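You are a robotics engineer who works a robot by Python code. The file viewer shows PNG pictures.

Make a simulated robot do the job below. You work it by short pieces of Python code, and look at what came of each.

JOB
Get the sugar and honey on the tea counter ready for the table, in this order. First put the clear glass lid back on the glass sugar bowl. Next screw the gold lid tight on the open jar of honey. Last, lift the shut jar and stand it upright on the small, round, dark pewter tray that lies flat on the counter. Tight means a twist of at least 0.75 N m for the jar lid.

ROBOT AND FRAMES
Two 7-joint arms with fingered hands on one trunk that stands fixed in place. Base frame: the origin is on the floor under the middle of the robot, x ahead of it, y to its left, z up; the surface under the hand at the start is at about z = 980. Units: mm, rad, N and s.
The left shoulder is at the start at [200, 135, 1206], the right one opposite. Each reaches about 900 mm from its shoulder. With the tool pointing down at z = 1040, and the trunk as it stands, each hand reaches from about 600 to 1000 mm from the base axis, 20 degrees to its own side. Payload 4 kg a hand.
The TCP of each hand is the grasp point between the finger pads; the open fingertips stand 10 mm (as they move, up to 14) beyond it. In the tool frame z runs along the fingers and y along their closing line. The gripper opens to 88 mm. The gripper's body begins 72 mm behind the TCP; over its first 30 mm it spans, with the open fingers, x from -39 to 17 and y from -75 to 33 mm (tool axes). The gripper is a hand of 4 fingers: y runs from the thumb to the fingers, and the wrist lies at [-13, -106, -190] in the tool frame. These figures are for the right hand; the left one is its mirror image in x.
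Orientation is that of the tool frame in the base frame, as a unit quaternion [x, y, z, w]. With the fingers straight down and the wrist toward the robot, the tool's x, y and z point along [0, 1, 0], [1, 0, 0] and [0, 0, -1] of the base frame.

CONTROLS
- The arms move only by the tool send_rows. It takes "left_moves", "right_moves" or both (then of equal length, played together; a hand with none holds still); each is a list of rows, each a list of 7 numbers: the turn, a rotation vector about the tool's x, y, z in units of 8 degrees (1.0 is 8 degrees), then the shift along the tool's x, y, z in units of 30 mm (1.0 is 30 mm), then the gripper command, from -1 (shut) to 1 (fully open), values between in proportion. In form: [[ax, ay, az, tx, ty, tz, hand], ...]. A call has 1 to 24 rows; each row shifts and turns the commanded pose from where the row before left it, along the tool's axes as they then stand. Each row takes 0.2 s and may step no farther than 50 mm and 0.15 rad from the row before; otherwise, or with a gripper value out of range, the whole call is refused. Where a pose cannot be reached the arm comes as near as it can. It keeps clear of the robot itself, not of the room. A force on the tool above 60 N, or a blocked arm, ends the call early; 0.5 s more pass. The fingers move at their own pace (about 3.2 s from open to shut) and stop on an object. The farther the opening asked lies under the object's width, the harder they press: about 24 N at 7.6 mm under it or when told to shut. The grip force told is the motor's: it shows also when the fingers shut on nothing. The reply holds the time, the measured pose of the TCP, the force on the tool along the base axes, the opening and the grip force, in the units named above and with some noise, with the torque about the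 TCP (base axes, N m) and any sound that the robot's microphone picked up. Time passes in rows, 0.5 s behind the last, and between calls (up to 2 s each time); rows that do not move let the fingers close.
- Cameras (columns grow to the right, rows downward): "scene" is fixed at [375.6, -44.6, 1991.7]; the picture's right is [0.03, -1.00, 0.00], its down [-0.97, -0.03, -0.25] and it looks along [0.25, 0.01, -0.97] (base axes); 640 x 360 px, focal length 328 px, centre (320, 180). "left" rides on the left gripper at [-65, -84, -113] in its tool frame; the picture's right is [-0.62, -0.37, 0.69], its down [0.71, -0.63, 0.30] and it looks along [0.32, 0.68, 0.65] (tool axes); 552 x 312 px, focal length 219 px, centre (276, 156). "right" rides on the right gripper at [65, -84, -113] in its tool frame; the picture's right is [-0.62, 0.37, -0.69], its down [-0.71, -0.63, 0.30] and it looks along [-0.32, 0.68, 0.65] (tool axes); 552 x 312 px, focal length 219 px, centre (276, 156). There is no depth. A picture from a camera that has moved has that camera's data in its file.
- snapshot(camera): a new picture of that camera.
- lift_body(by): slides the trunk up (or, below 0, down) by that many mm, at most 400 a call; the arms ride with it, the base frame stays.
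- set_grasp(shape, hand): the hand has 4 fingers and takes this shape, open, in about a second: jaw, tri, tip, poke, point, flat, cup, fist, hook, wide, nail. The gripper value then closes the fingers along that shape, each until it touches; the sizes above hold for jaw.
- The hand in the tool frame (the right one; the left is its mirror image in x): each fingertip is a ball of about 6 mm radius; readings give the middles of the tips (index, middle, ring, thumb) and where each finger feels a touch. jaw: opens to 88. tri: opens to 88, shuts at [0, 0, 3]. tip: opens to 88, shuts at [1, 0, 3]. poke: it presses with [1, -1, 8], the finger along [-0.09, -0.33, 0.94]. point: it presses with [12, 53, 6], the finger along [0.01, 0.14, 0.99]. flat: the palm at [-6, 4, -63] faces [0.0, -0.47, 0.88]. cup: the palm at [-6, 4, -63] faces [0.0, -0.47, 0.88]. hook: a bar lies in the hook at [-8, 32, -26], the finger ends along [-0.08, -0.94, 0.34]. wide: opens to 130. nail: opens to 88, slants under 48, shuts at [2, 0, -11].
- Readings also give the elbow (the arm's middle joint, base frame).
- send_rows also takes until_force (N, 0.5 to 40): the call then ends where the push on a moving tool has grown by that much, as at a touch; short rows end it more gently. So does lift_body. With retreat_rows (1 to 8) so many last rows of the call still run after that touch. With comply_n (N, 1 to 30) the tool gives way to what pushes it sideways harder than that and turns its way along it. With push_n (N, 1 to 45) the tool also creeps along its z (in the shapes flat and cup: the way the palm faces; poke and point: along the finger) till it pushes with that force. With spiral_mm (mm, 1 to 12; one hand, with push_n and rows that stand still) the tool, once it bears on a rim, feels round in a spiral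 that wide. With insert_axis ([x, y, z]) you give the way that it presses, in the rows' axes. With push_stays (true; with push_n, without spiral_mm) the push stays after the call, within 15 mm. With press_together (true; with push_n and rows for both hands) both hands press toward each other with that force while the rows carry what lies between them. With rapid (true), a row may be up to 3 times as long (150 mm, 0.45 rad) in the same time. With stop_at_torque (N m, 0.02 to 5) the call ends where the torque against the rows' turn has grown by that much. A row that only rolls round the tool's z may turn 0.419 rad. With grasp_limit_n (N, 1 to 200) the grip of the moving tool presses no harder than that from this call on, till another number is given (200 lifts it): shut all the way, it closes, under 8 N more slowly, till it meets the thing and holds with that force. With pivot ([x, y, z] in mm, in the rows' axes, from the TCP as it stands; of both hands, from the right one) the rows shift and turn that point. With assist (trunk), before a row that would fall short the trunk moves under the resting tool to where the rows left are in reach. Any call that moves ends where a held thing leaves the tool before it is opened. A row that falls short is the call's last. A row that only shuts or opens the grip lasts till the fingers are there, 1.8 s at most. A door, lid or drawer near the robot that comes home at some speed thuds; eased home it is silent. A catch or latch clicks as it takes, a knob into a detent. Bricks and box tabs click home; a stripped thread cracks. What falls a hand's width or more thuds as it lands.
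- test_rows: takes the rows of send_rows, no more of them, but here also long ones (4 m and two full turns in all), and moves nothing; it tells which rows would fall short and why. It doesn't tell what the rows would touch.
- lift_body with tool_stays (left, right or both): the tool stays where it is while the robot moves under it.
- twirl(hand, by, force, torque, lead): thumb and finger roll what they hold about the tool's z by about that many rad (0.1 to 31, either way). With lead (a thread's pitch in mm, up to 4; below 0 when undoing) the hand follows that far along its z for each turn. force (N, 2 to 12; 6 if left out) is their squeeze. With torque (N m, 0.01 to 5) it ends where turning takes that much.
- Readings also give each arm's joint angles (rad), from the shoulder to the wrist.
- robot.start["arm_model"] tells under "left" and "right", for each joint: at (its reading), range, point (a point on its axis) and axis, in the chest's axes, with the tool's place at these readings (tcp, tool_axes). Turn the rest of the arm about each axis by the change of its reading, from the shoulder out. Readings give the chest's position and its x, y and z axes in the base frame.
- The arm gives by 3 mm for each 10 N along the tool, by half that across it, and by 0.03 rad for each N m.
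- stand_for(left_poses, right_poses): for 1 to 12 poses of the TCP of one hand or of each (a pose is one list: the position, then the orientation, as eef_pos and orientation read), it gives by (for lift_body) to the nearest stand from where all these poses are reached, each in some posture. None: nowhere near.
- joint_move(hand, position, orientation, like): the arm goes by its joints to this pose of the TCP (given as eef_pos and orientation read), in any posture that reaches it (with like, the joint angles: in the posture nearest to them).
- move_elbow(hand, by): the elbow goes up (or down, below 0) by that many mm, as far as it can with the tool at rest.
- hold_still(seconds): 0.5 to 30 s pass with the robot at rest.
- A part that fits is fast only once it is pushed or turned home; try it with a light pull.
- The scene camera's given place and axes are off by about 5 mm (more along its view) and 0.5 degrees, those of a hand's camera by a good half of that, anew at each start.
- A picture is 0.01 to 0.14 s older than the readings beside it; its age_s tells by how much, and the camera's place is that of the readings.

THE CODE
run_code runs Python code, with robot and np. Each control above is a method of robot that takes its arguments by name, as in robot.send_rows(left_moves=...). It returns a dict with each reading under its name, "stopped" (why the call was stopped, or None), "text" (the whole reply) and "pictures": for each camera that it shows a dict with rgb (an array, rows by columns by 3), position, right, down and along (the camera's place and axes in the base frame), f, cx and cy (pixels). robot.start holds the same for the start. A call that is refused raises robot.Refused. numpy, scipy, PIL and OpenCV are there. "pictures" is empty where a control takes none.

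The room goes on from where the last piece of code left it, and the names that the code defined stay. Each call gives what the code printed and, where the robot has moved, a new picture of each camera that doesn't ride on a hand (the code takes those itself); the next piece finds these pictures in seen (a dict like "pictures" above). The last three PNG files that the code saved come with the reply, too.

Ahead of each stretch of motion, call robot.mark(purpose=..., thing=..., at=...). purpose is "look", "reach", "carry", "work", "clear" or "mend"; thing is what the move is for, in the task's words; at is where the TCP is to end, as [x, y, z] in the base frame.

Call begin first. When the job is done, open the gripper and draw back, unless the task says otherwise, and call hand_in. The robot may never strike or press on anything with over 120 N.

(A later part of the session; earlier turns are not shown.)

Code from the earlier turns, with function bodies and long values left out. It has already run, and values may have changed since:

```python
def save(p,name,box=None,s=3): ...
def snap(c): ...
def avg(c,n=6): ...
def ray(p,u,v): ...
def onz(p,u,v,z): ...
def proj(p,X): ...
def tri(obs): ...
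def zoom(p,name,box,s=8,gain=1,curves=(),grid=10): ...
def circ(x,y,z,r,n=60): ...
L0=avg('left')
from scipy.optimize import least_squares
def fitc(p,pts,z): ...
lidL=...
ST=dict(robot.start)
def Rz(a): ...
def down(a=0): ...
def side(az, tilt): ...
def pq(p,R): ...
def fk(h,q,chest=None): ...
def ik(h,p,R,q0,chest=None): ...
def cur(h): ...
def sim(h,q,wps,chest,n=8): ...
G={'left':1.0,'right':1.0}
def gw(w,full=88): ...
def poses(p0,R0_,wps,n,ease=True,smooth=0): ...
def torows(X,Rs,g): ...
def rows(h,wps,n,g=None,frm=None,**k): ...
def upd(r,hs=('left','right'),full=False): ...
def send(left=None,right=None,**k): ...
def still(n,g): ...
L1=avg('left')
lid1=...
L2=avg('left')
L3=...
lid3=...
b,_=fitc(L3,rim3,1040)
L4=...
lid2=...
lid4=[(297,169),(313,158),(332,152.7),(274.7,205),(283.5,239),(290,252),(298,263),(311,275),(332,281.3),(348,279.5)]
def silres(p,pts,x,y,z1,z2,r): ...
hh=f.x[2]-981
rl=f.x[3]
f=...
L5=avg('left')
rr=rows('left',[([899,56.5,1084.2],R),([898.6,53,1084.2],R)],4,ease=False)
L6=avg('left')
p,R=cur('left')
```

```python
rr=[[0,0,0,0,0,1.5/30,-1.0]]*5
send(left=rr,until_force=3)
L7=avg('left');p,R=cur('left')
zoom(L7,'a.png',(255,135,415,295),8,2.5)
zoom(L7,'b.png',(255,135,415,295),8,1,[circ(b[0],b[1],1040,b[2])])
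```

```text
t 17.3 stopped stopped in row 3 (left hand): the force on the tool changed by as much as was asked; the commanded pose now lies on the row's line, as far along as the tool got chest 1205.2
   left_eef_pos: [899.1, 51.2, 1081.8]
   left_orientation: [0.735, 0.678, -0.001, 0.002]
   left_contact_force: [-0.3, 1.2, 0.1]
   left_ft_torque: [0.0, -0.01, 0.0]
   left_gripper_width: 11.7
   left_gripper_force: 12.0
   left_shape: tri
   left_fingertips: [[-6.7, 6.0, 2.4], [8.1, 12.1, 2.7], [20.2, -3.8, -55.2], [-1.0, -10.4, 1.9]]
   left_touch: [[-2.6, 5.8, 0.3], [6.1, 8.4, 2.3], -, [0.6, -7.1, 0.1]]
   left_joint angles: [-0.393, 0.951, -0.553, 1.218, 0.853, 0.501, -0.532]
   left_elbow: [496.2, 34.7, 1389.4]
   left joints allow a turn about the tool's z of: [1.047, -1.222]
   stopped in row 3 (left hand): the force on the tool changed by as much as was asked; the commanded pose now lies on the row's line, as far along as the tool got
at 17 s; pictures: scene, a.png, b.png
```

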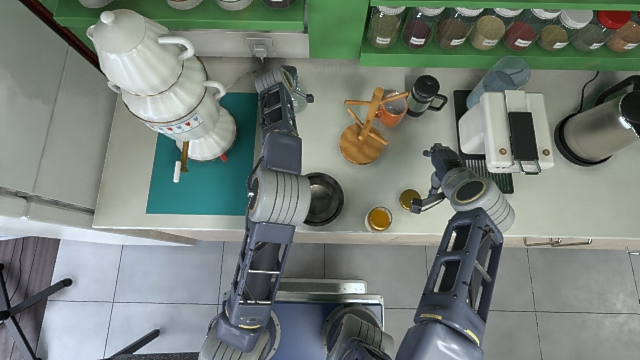

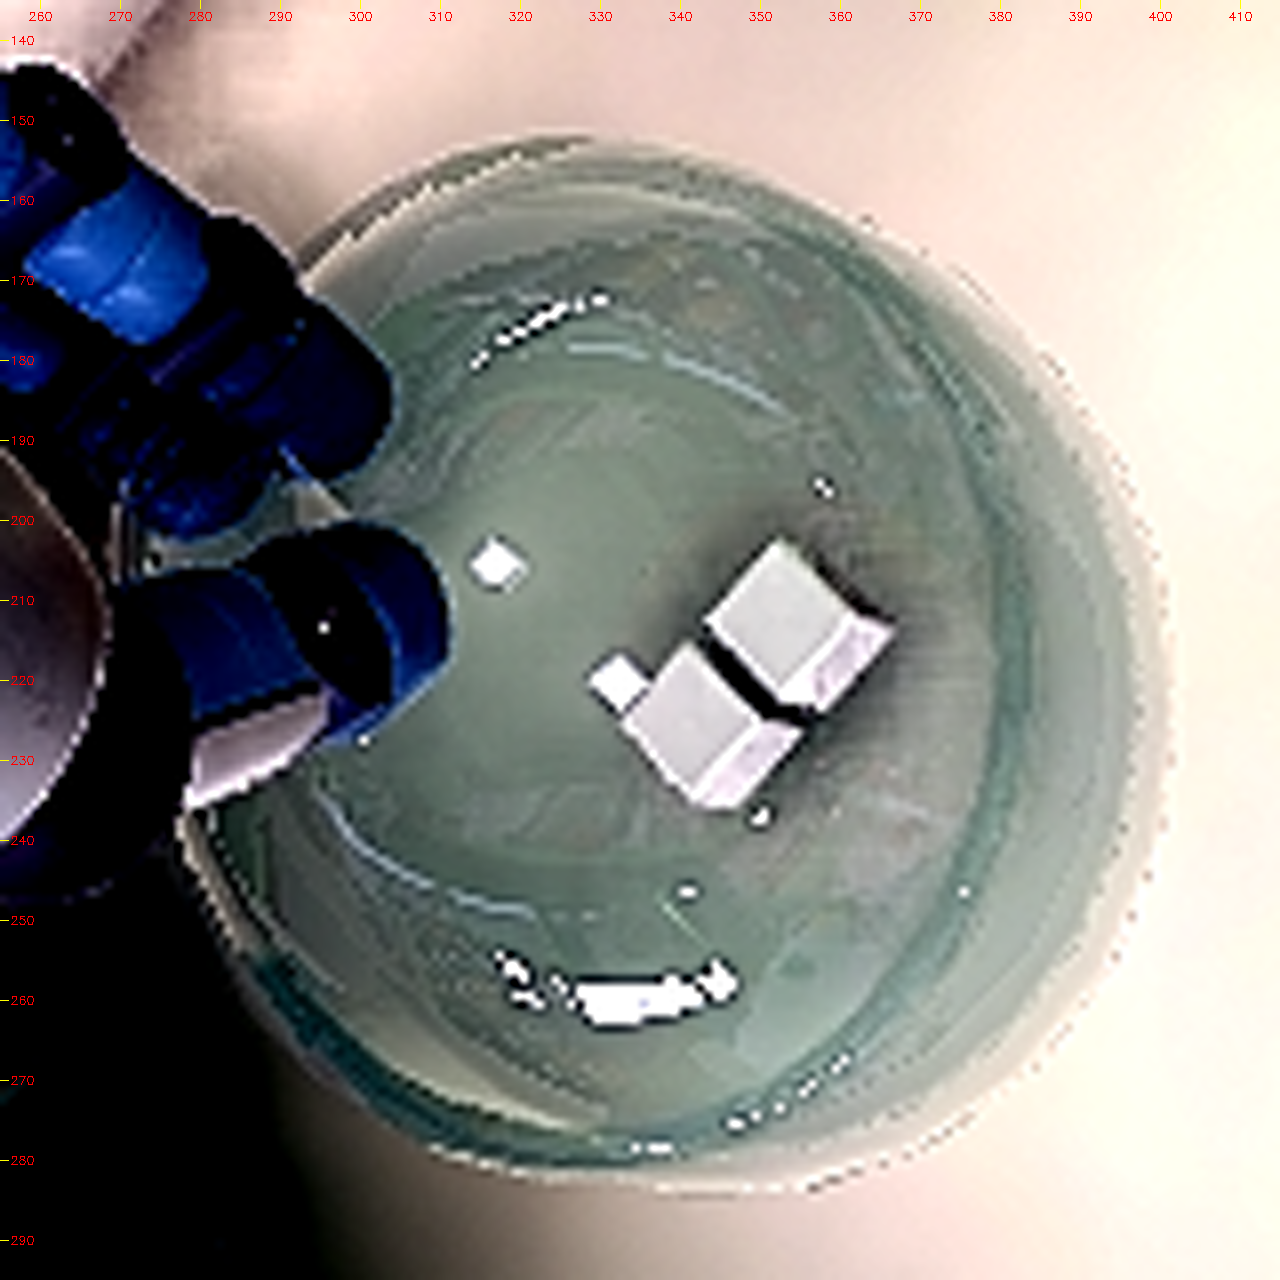

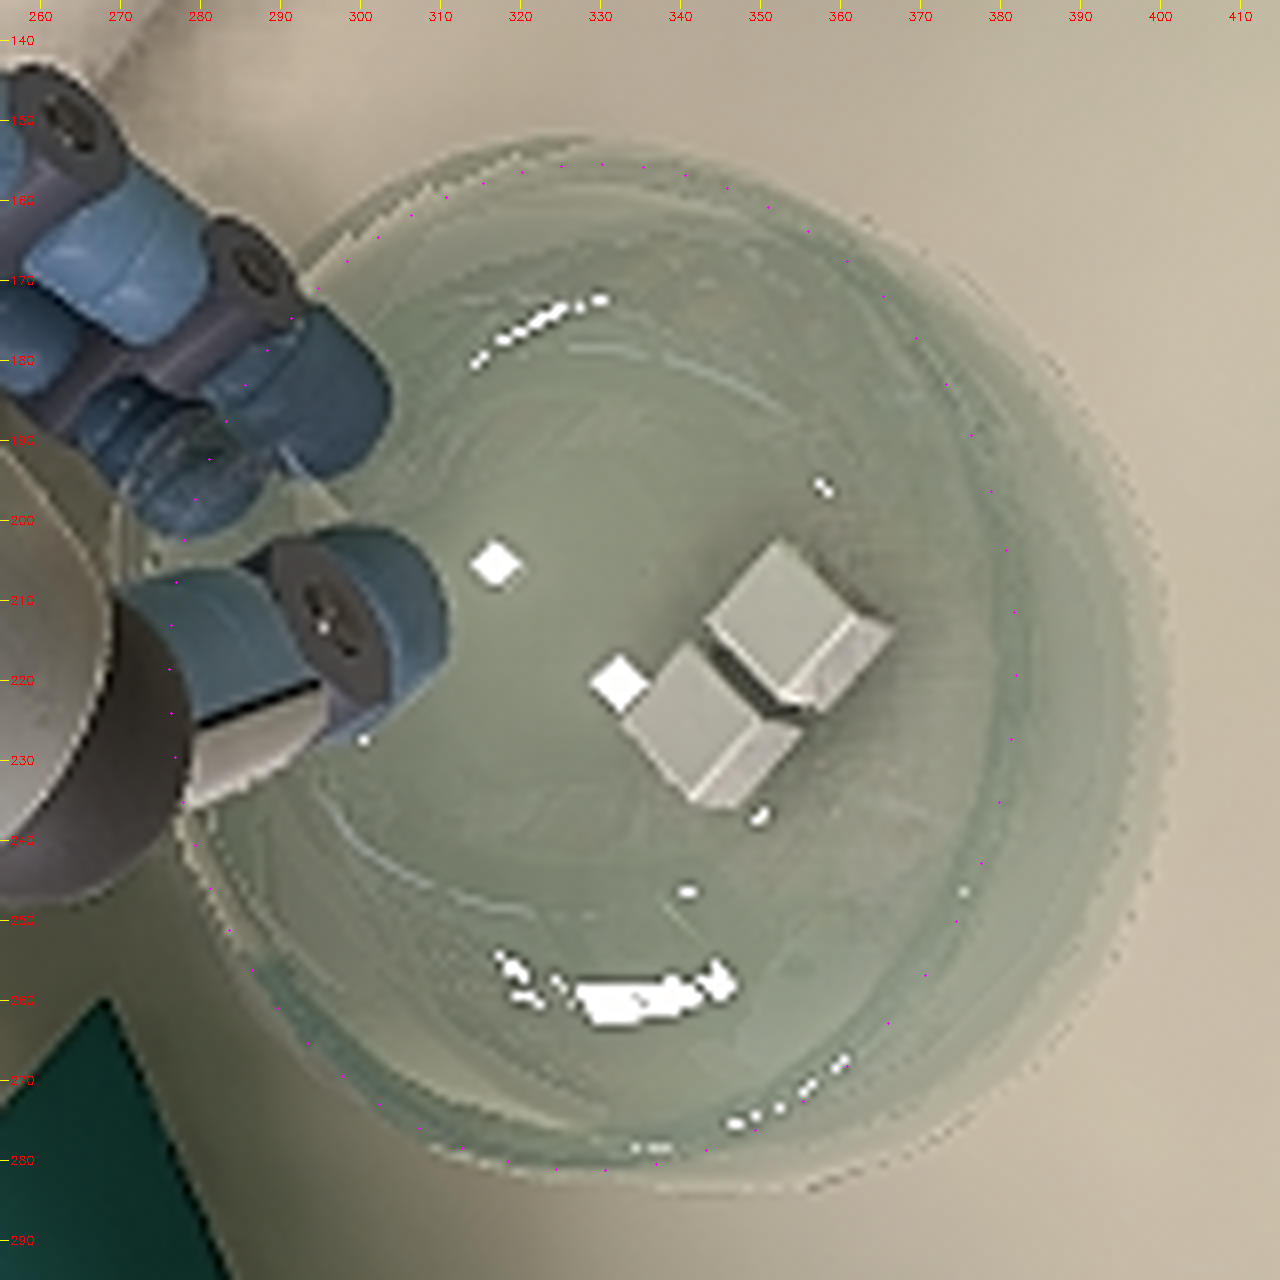

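```python
send(left=still(1,gw(32)))
L8=avg('left');p,R=cur('left')
zoom(L8,'a.png',(255,135,415,295),8,2.5)
zoom(L8,'b.png',(255,135,415,295),8,1,[circ(b[0],b[1],1040,51.5)])
```

```text
t 18.6 stopped None chest 1205.2
   left_eef_pos: [899.3, 50.7, 1082.5]
   left_orientation: [0.735, 0.678, -0.001, 0.002]
   left_contact_force: [-0.7, -0.1, -0.2]
   left_mean force: [0.06, -0.15, 0.35]
   left_ft_torque: [-0.02, 0.0, 0.03]
   left_gripper_width: 30.3
   left_gripper_force: 0.2
   left_shape: tri
   left_fingertips: [[-7.6, 21.2, 3.6], [8.1, 22.2, 3.0], [20.4, -5.2, -47.4], [0.1, -22.5, 2.6]]
   left_joint angles: [-0.393, 0.949, -0.552, 1.223, 0.855, 0.499, -0.536]
   left_elbow: [496.7, 33.7, 1385.9]
   left joints allow a turn about the tool's z of: [1.047, -1.222]
at 19 s; pictures: scene, a.png, b.png
```

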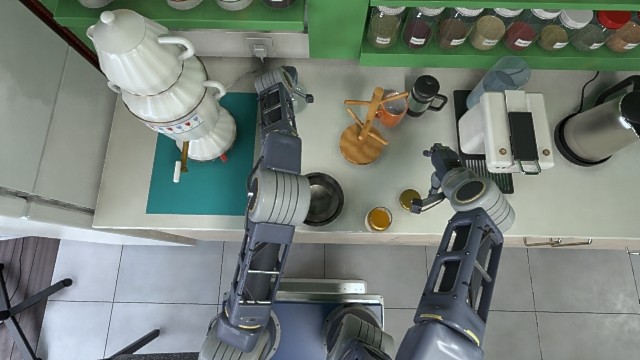

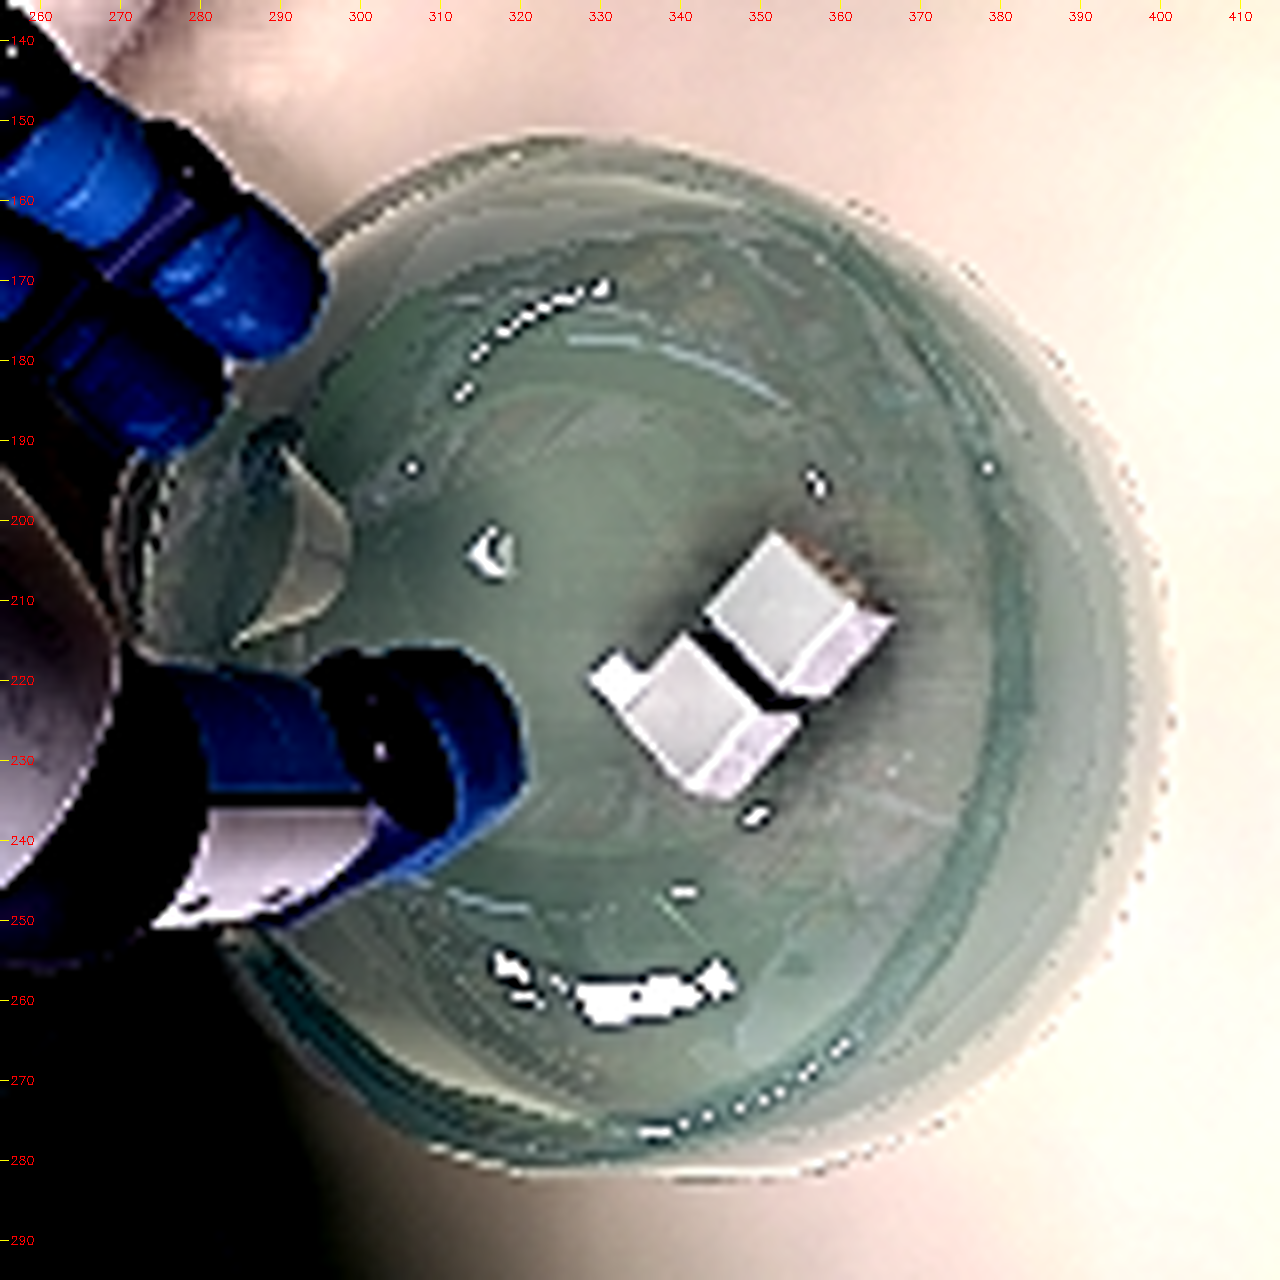

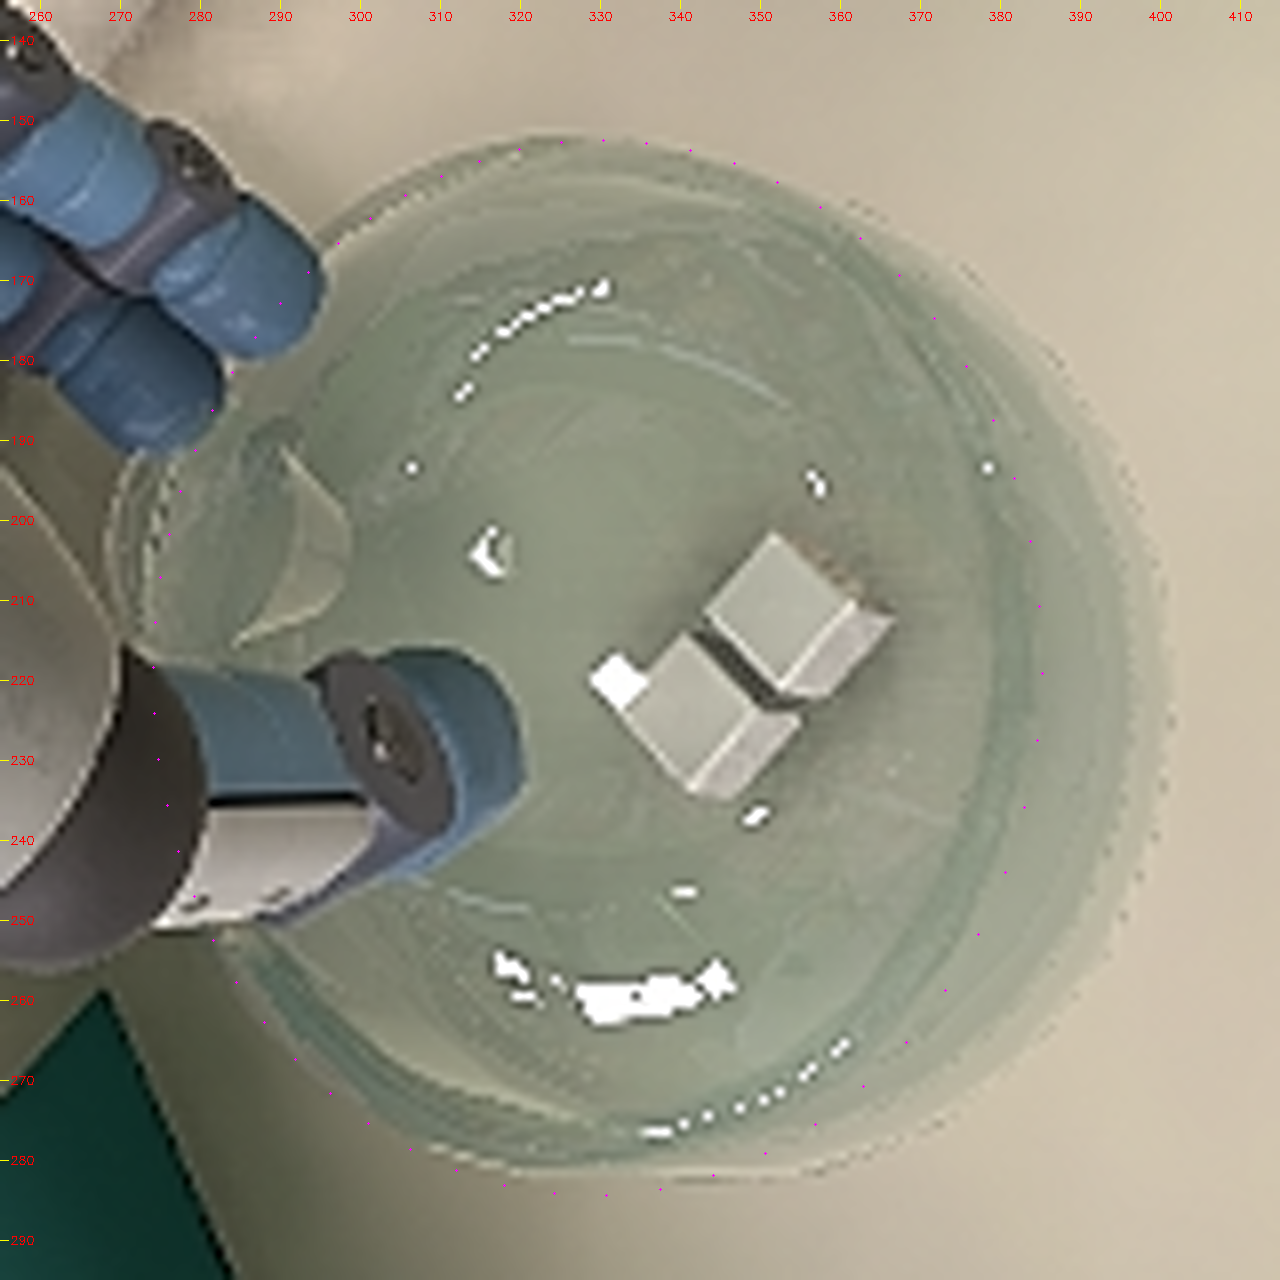

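```python
robot.mark(purpose='work',thing='clear glass lid',at=[899.5,55,1077])
g=G['left']
send(left=[[0,0,0,4/30,0,0,g]]+still(8,g),push_n=11)
L9=avg('left');p,R=cur('left')
zoom(L9,'a.png',(255,135,415,295),8,2.5)
zoom(L9,'b.png',(255,135,415,295),8,1,[circ(b[0],b[1],1040,51)])
```

```text
t 20.9 stopped None chest 1205.3
   left_eef_pos: [901.0, 56.4, 1078.1]
   left_orientation: [0.736, 0.677, 0.001, 0.004]
   left_contact_force: [-1.4, -0.3, 11.6]
   left_mean force: [-0.27, -0.26, 10.57]
   left_ft_torque: [0.03, -0.02, 0.04]
   left_gripper_width: 30.7
   left_gripper_force: 0.1
   left_shape: tri
   left_fingertips: [[-7.6, 21.2, 3.6], [7.4, 22.9, 3.9], [20.4, -5.2, -47.4], [0.1, -22.5, 2.6]]
   left_touch: [-, [5.7, 21.3, 10.0], -, [3.3, -25.4, 10.5]]
   left_joint angles: [-0.377, 0.955, -0.536, 1.222, 0.86, 0.483, -0.552]
   left_elbow: [496.2, 37.1, 1386.6]
   left joints allow a turn about the tool's z of: [1.047, -1.222]
at 21 s; pictures: scene, a.png, b.png
```

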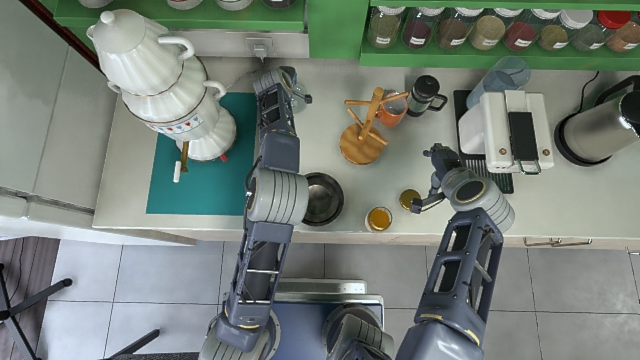

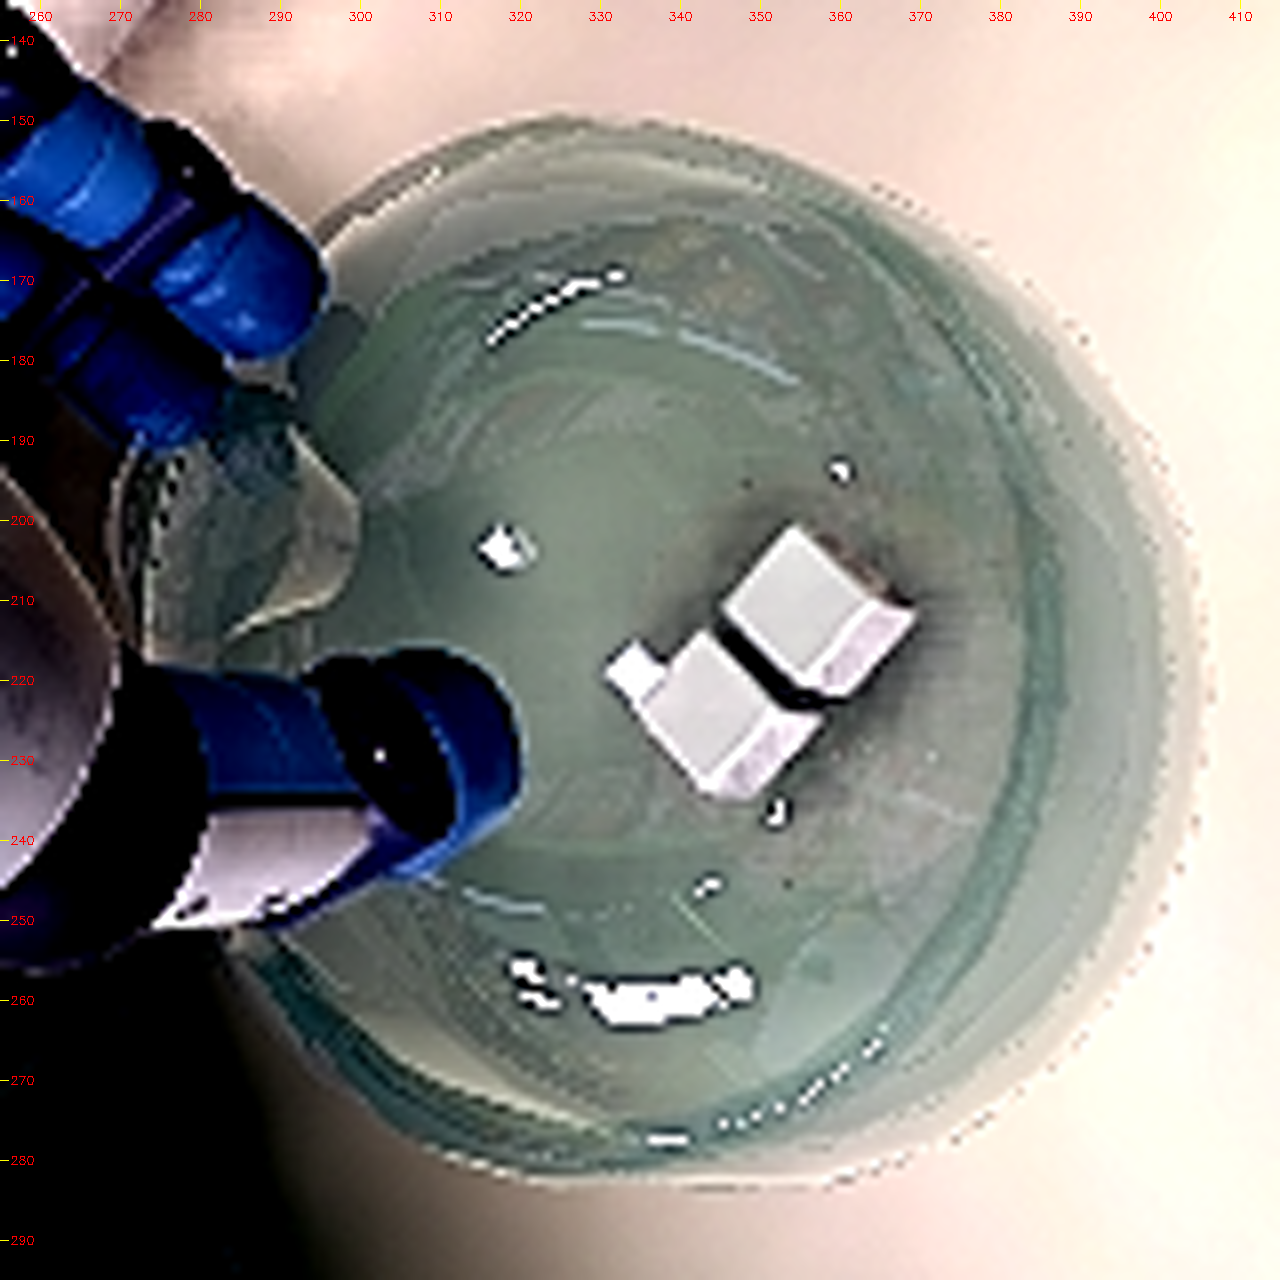

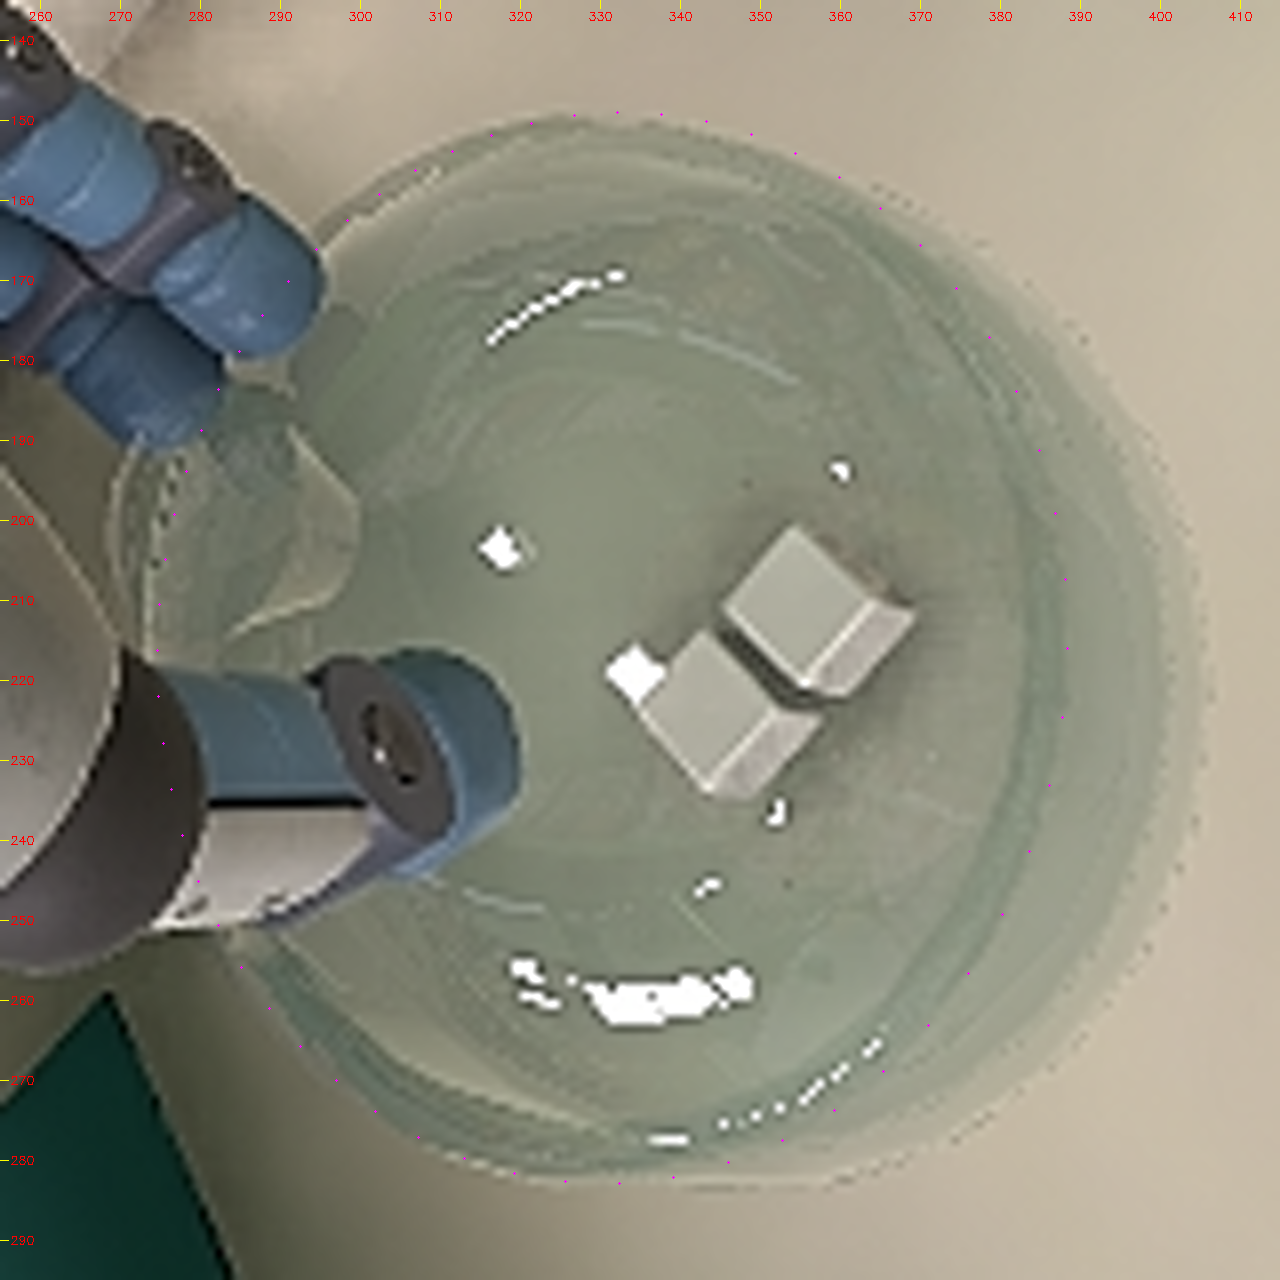

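```python
robot.mark(purpose='clear',thing='clear glass lid',at=[720,45,1110])
rr=rows('left',[([900,56,1125],down(-5)),([850,54,1130],down(-8)),([720,45,1110],down(-20))],11,np.r_[gw(40),gw(50),gw(60),[1]*8],smooth=1)
send(left=rr,grasp_limit_n=200)
L10=avg('left');S1=avg('scene')
c=proj(L10,[898,56,1045]).astype(int);print(c)
box=(c[0]-55,max(0,c[1]-55),c[0]+55,c[1]+55)
zoom(L10,'a.png',box,10,3)
zoom(L10,'b.png',box,10,1.5,[circ(b[0],b[1],1040,50),np.array([[b[0],b[1],1087]])])
zoom(S1,'c.png',(265,70,320,125),16,3)
```

```text
t 23.7 stopped None chest 1205.3
   left_eef_pos: [717.8, 43.7, 1104.7]
   left_orientation: [0.818, 0.576, 0.0, -0.002]
   left_contact_force: [0.3, -0.3, 0.8]
   left_ft_torque: [0.0, -0.04, 0.04]
   left_gripper_width: 82.1
   left_gripper_force: 0.0
   left_shape: tri
   left_fingertips: [[-8.1, 48.1, 2.1], [7.1, 50.1, 2.8], [20.4, -5.2, -47.4], [0.2, -50.4, 0.9]]
   left_joint angles: [-0.113, 0.442, -0.012, 1.99, 1.08, 0.168, -1.269]
   left_elbow: [385.7, 115.4, 1514.0]
   left joints allow a turn about the tool's z of: [3.316, -3.491]
[237 152]
at 24 s; pictures: scene, a.png, b.png, c.png
```

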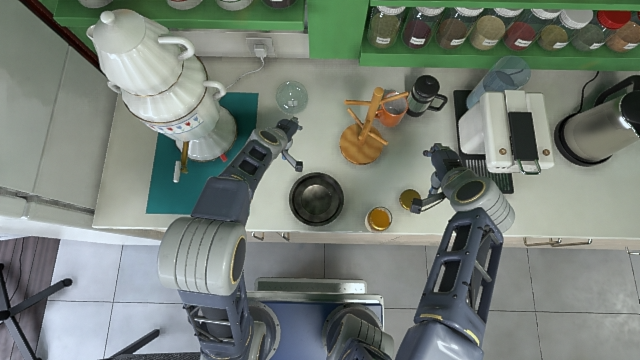

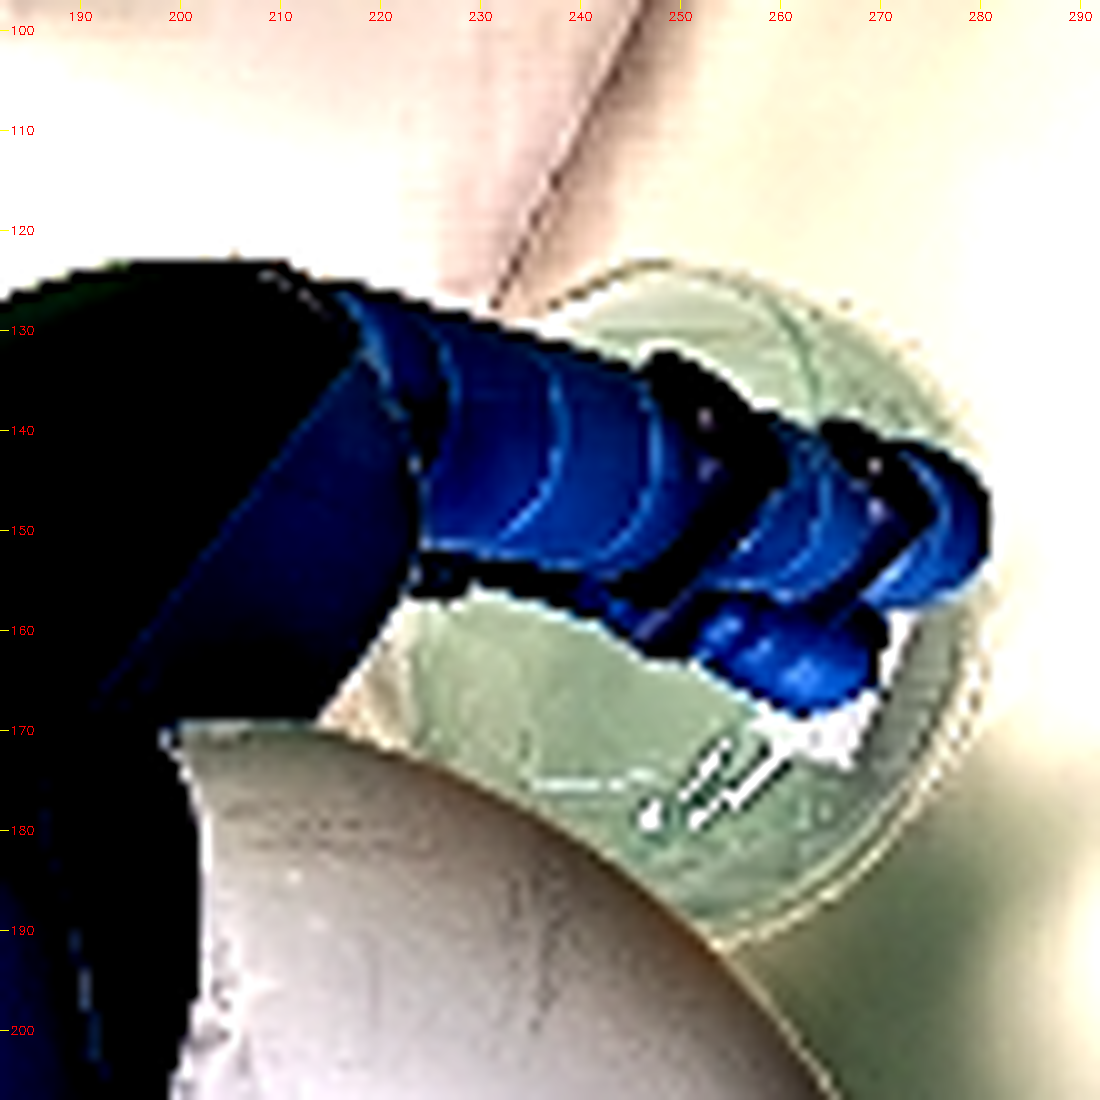

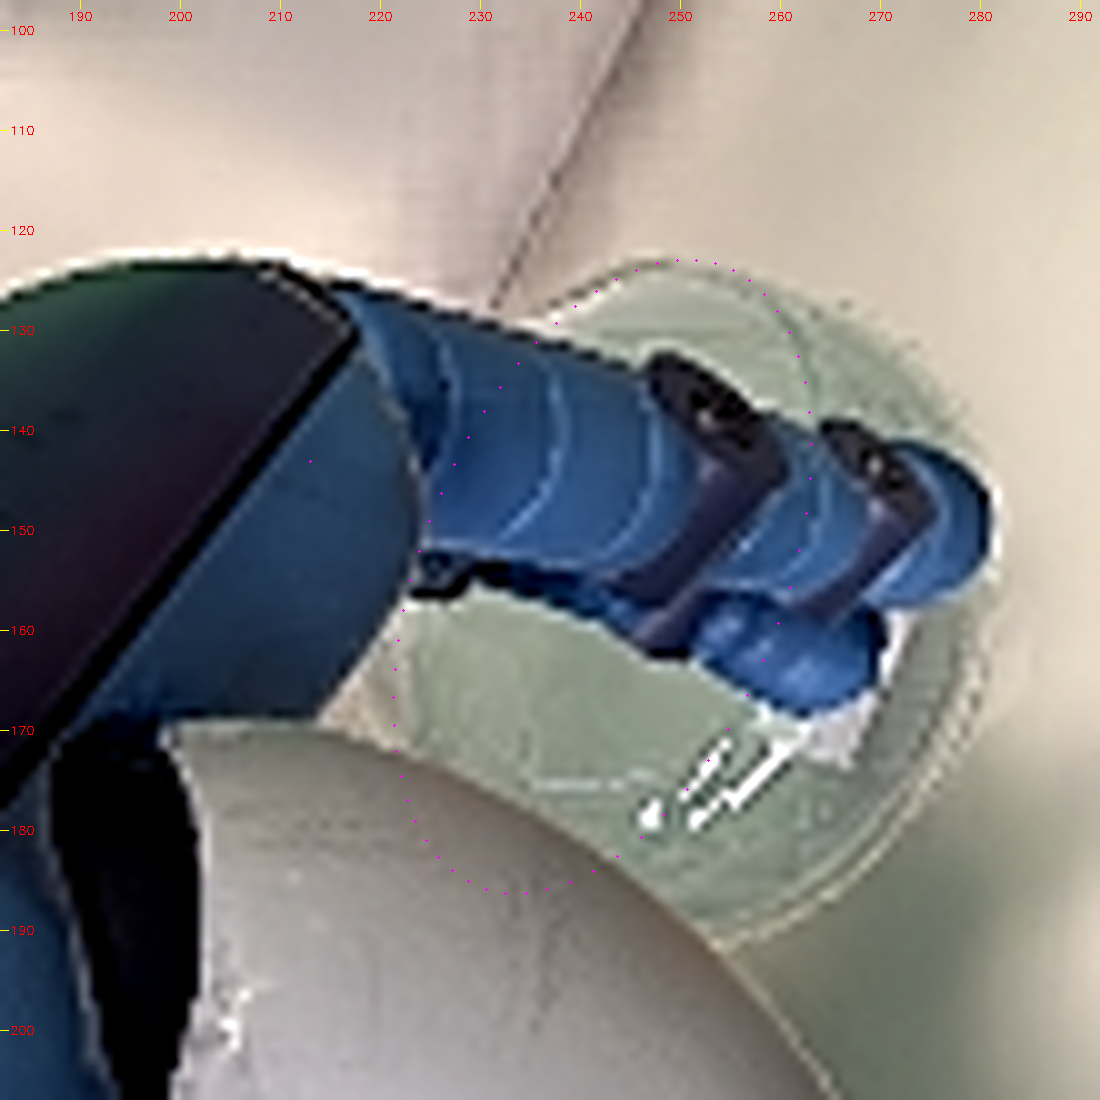

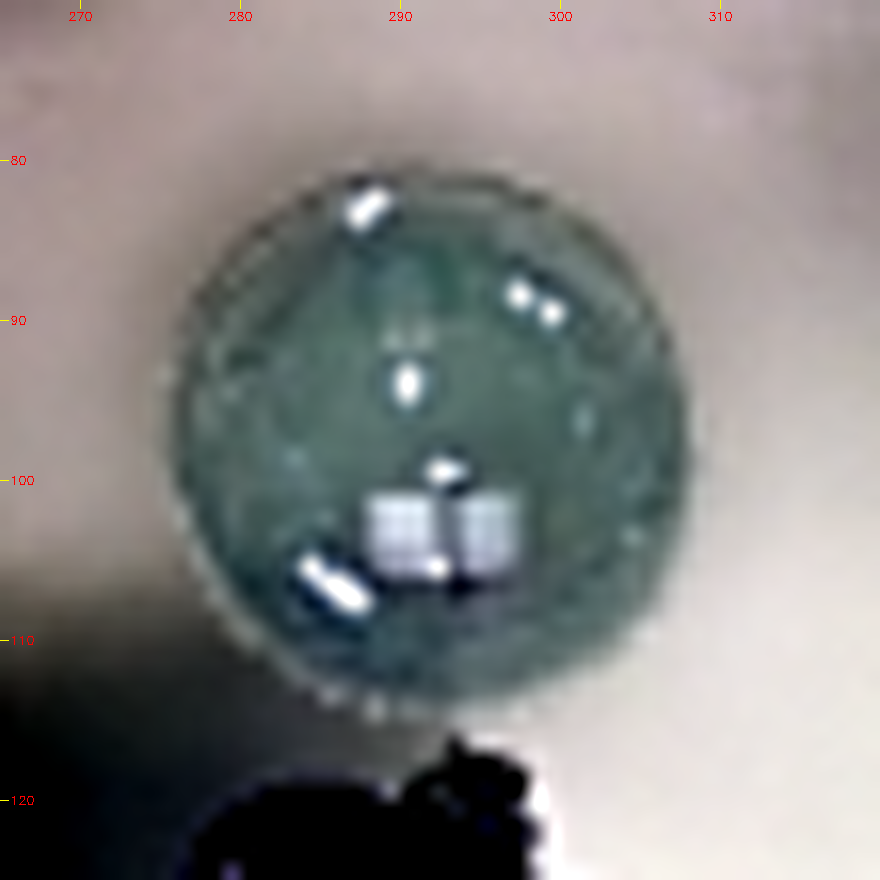

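```python
J=np.array([508,-212.])
for az,t in ((-100,20),(-110,20),(-120,20),(-110,12),(-130,20)):
    Rs=side(az,t);hz=np.array([np.cos(np.radians(az)),np.sin(np.radians(az)),0])
    g=np.r_[J,1020];pre=g-hz*85+[0,0,25]
    wps=[([620,-40,1085],side(az,50)),(pre,Rs),(g,Rs)]
    rr=rows('left',wps,18,smooth=1)
    rr2=rows('left',[(g+[0,0,50],Rs),([574,-29,1070],Rs),([574,-29,1023],Rs)],6,frm=(g,Rs),ease=False)
    print(az,t,robot.test_rows(left_moves=rr+rr2)['text'].split('left fingertips')[0])
    for q,e,P in sim('left',np.array(ST['left_joint angles']),wps+[([574,-29,1023],Rs)],1205)[1:]: print('    ',q,round(e,1),P[3].round(),P[5].round())
rr=rows('right',[([580,-319,1050],down(50)),([580,-319,991],down(50)),([580,-319,1090],down(80)),([508,-212,1090],down(150)),([508,-212,1070],down(150)),([508,-212,1070],down(90)),([508,-212,1070],down(30))],24)
print(robot.test_rows(right_moves=rr)['text'])
```

```text
-100 20 every row is in reach

     [ 0.07  0.88  0.33  2.52  2.35  1.26 -2.15] 0.0 [ 501.  143. 1407.] [ 450.   70. 1098.]
     [-0.14  1.    0.43  2.43  2.62  1.29 -2.24] 0.0 [ 516.   75. 1372.] [ 435.  -14. 1073.]
     [ 0.26  0.92  0.15  2.36  1.97  1.23 -1.96] 0.0 [ 499.  209. 1395.] [ 501.  169. 1076.]
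-110 20 every row is in reach

     [ 0.17  0.89  0.4   2.38  2.09  1.06 -2.02] 0.0 [ 500.  173. 1405.] [ 500.   76. 1098.]
     [-0.03  1.01  0.46  2.35  2.37  1.1  -2.19] 0.0 [ 521.  107. 1371.] [ 471.   -4. 1073.]
     [ 0.34  0.93  0.23  2.24  1.72  1.12 -1.84] 0.0 [ 496.  230. 1391.] [ 537.  179. 1076.]
-120 20 every row is in reach

     [ 0.19  0.92  0.42  2.22  1.8   0.96 -1.81] 0.0 [ 503.  179. 1398.] [ 550.   73. 1098.]
     [ 0.02  1.01  0.47  2.25  2.1   0.97 -2.05] 0.0 [ 523.  123. 1370.] [ 508.   -1. 1073.]
     [ 0.34  0.95  0.24  2.12  1.48  1.1  -1.68] 0.0 [ 499.  230. 1386.] [ 574.  182. 1076.]
-110 12 every row is in reach

     [ 0.22  0.99  0.42  2.34  2.01  1.13 -1.98] 0.0 [ 515.  191. 1374.] [ 502.   81. 1072.]
     [ 0.03  1.11  0.5   2.32  2.27  1.17 -2.15] 0.0 [ 538.  127. 1336.] [ 473.    1. 1047.]
     [ 0.37  1.02  0.25  2.2   1.66  1.2  -1.78] 0.0 [ 506.  245. 1364.] [ 539.  184. 1050.]
-130 20 every row is in reach

     [ 0.15  0.95  0.4   2.04  1.52  0.97 -1.58] 0.0 [ 511.  166. 1389.] [ 599.   61. 1098.]
     [ 0.03  1.02  0.47  2.14  1.8   0.9  -1.84] 0.0 [ 524.  126. 1367.] [ 544.   -4. 1073.]
     [ 0.3   0.98  0.23  1.99  1.28  1.15 -1.55] 0.0 [ 507.  220. 1378.] [ 610.  179. 1076.]
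every row is in reach
right fingertips at the last pose, as now bent (base frame): [[549.0, -182.0, 1069.0], [556.0, -194.0, 1068.0], [563.0, -206.0, 1071.0], [465.0, -236.0, 1069.0]]
at 24 s; pictures: scene
```

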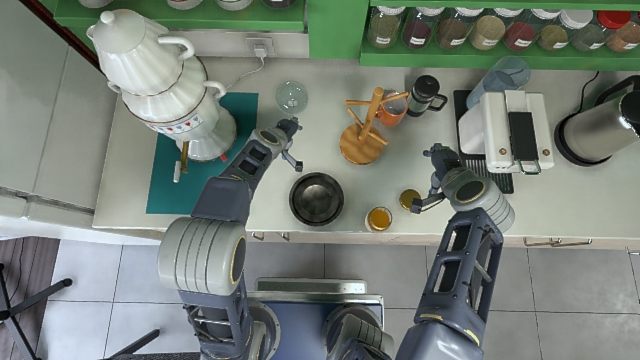

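```python
AZ=-105;RS=side(AZ,20);hz=np.array([np.cos(np.radians(AZ)),np.sin(np.radians(AZ)),0])
gL=np.r_[J,1020];preL=gL-hz*85+[0,0,25]
robot.mark(purpose='reach',thing='gold lid and jar of honey',at=[580,-319,992])
upd(robot.set_grasp(shape='jaw',hand='left'),[]);upd(robot.set_grasp(shape='tri',hand='right'),[])
G['left']=G['right']=1.0
lr=rows('left',[([620,-40,1085],side(AZ,50)),(preL,RS)],15,smooth=2)
rr=rows('right',[([580,-319,1110],down(50)),([580,-319,1045],down(50))],15,smooth=1)
send(left=lr,right=rr)
CMD={'left':(preL,RS),'right':(np.array([580,-319,1045.]),down(50))}
L11=avg('left');R2=avg('right')
zoom(L11,'a.png',(0,0,552,312),2.6,1,[circ(*J,1070,31),circ(*J,980,35)],grid=50)
zoom(R2,'b.png',(0,0,552,312),2.6,1,[circ(580,-319,995,32.4),circ(580,-319,980,32.4),circ(*J,1070,31),circ(*J,980,35)],grid=50)
```

```text
t 24.6 stopped None chest 1205.3
t 25.6 stopped None chest 1205.3
t 29.9 stopped None chest 1204.9
   left_eef_pos: [528.9, -127.5, 1044.3]
   left_orientation: [0.652, 0.498, -0.455, 0.348]
   left_contact_force: [-0.2, 0.3, -0.5]
   left_ft_torque: [-0.01, 0.01, -0.04]
   left_gripper_width: 81.1
   left_gripper_force: 0.1
   left_shape: jaw
   left_fingertips: [[-5.3, 49.8, 2.3], [9.0, 50.7, 3.2], [23.3, 50.3, 0.3], [0.2, -50.4, 0.9]]
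   left_joint angles: [0.188, 0.897, 0.421, 2.463, 2.218, 1.112, -2.131]
   left_elbow: [500.3, 175.9, 1401.8]
   right_eef_pos: [581.4, -317.9, 1045.9]
   right_orientation: [0.342, 0.94, 0.0, -0.001]
   right_contact_force: [-0.3, -0.5, -0.5]
   right_ft_torque: [0.0, 0.01, 0.0]
   right_gripper_width: 86.4
   right_gripper_force: 0.0
   right_shape: tri
   right_fingertips: [[7.7, 48.2, 1.9], [-6.5, 49.9, 3.0], [-21.5, -6.3, -45.5], [0.4, -49.8, 1.2]]
   right_joint angles: [0.648, 0.559, -0.07, 2.033, 0.997, 0.852, -2.377]
   right_elbow: [376.3, -269.7, 1489.1]
   left joints allow a turn about the tool's z of: [3.84, -4.189]
   right joints allow a turn about the tool's z of: [6.283, -2.793]
at 32 s; pictures: scene, a.png, b.png
```

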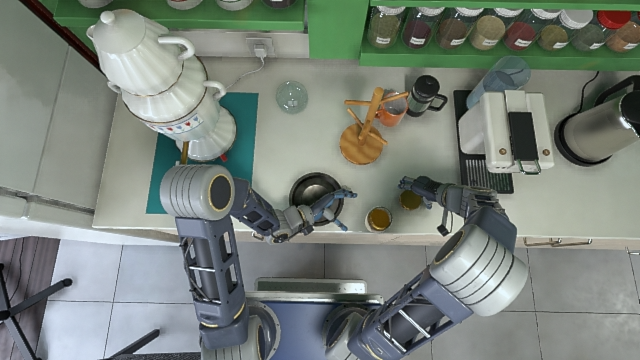

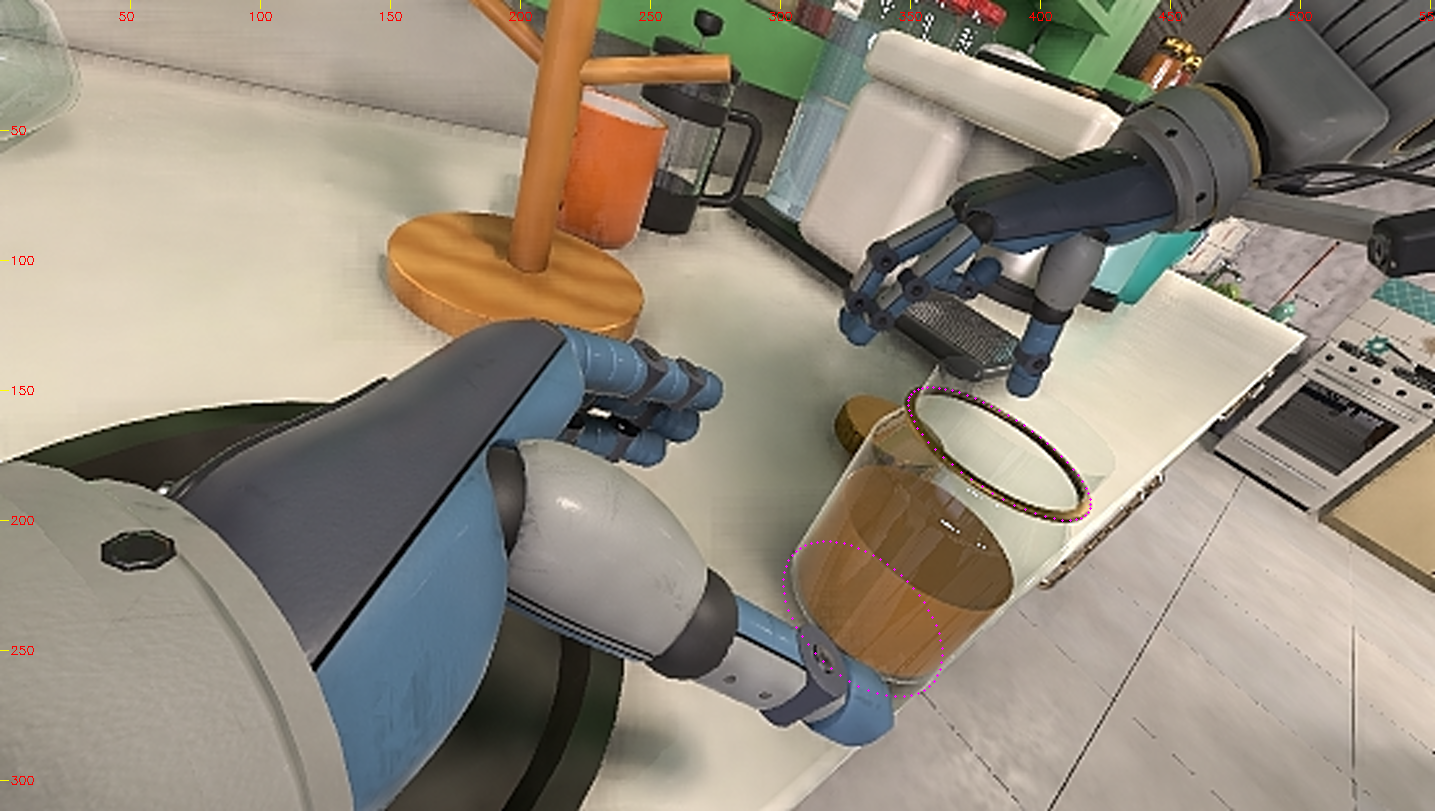

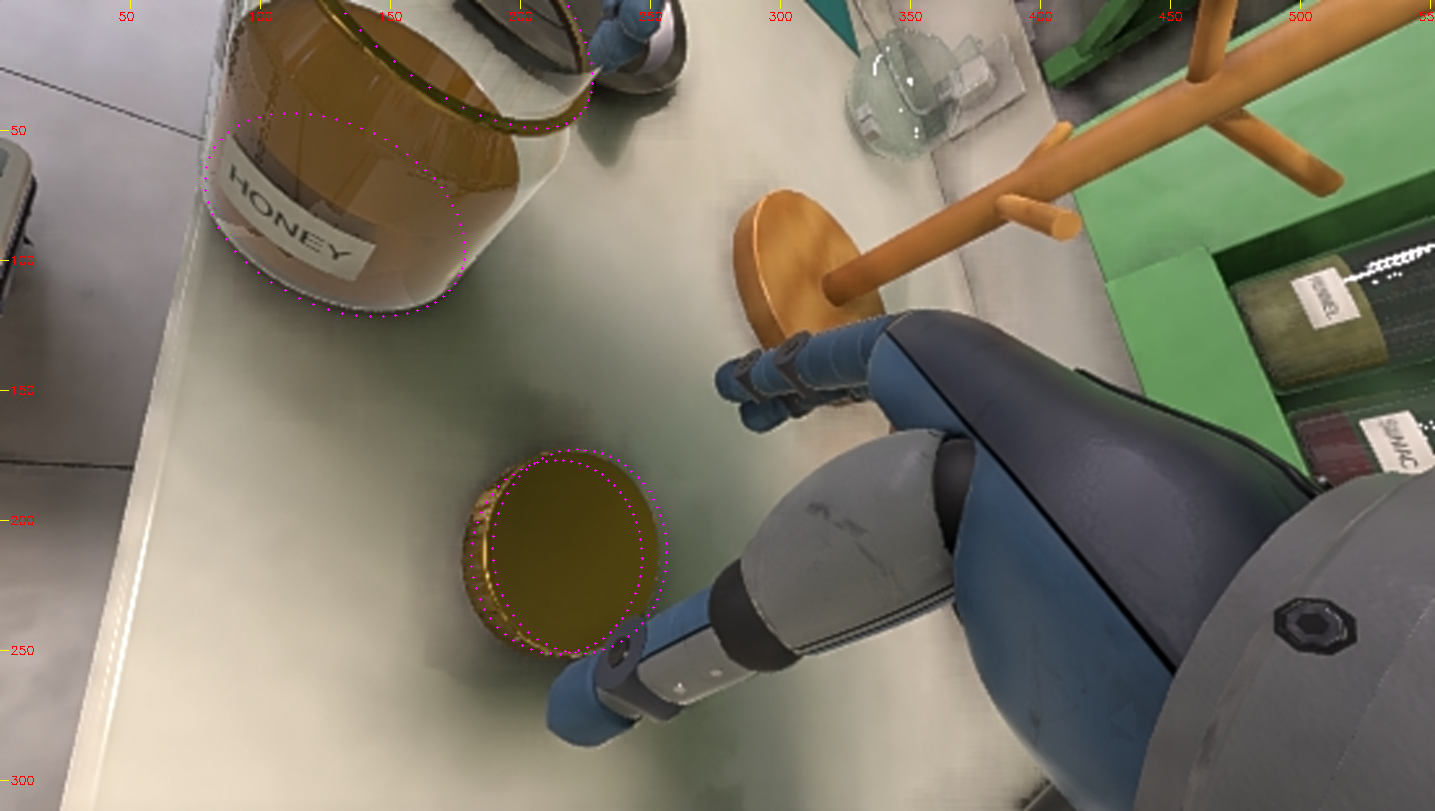

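```python
zoom(L11,'a.png',(295,125,445,280),8,1.8)
zoom(R2,'b.png',(165,160,275,265),11,1.5)
zoom(R2,'c.png',(315,0,400,72),13,3)
```

```text
at 32 s; pictures: a.png, b.png, c.png
```

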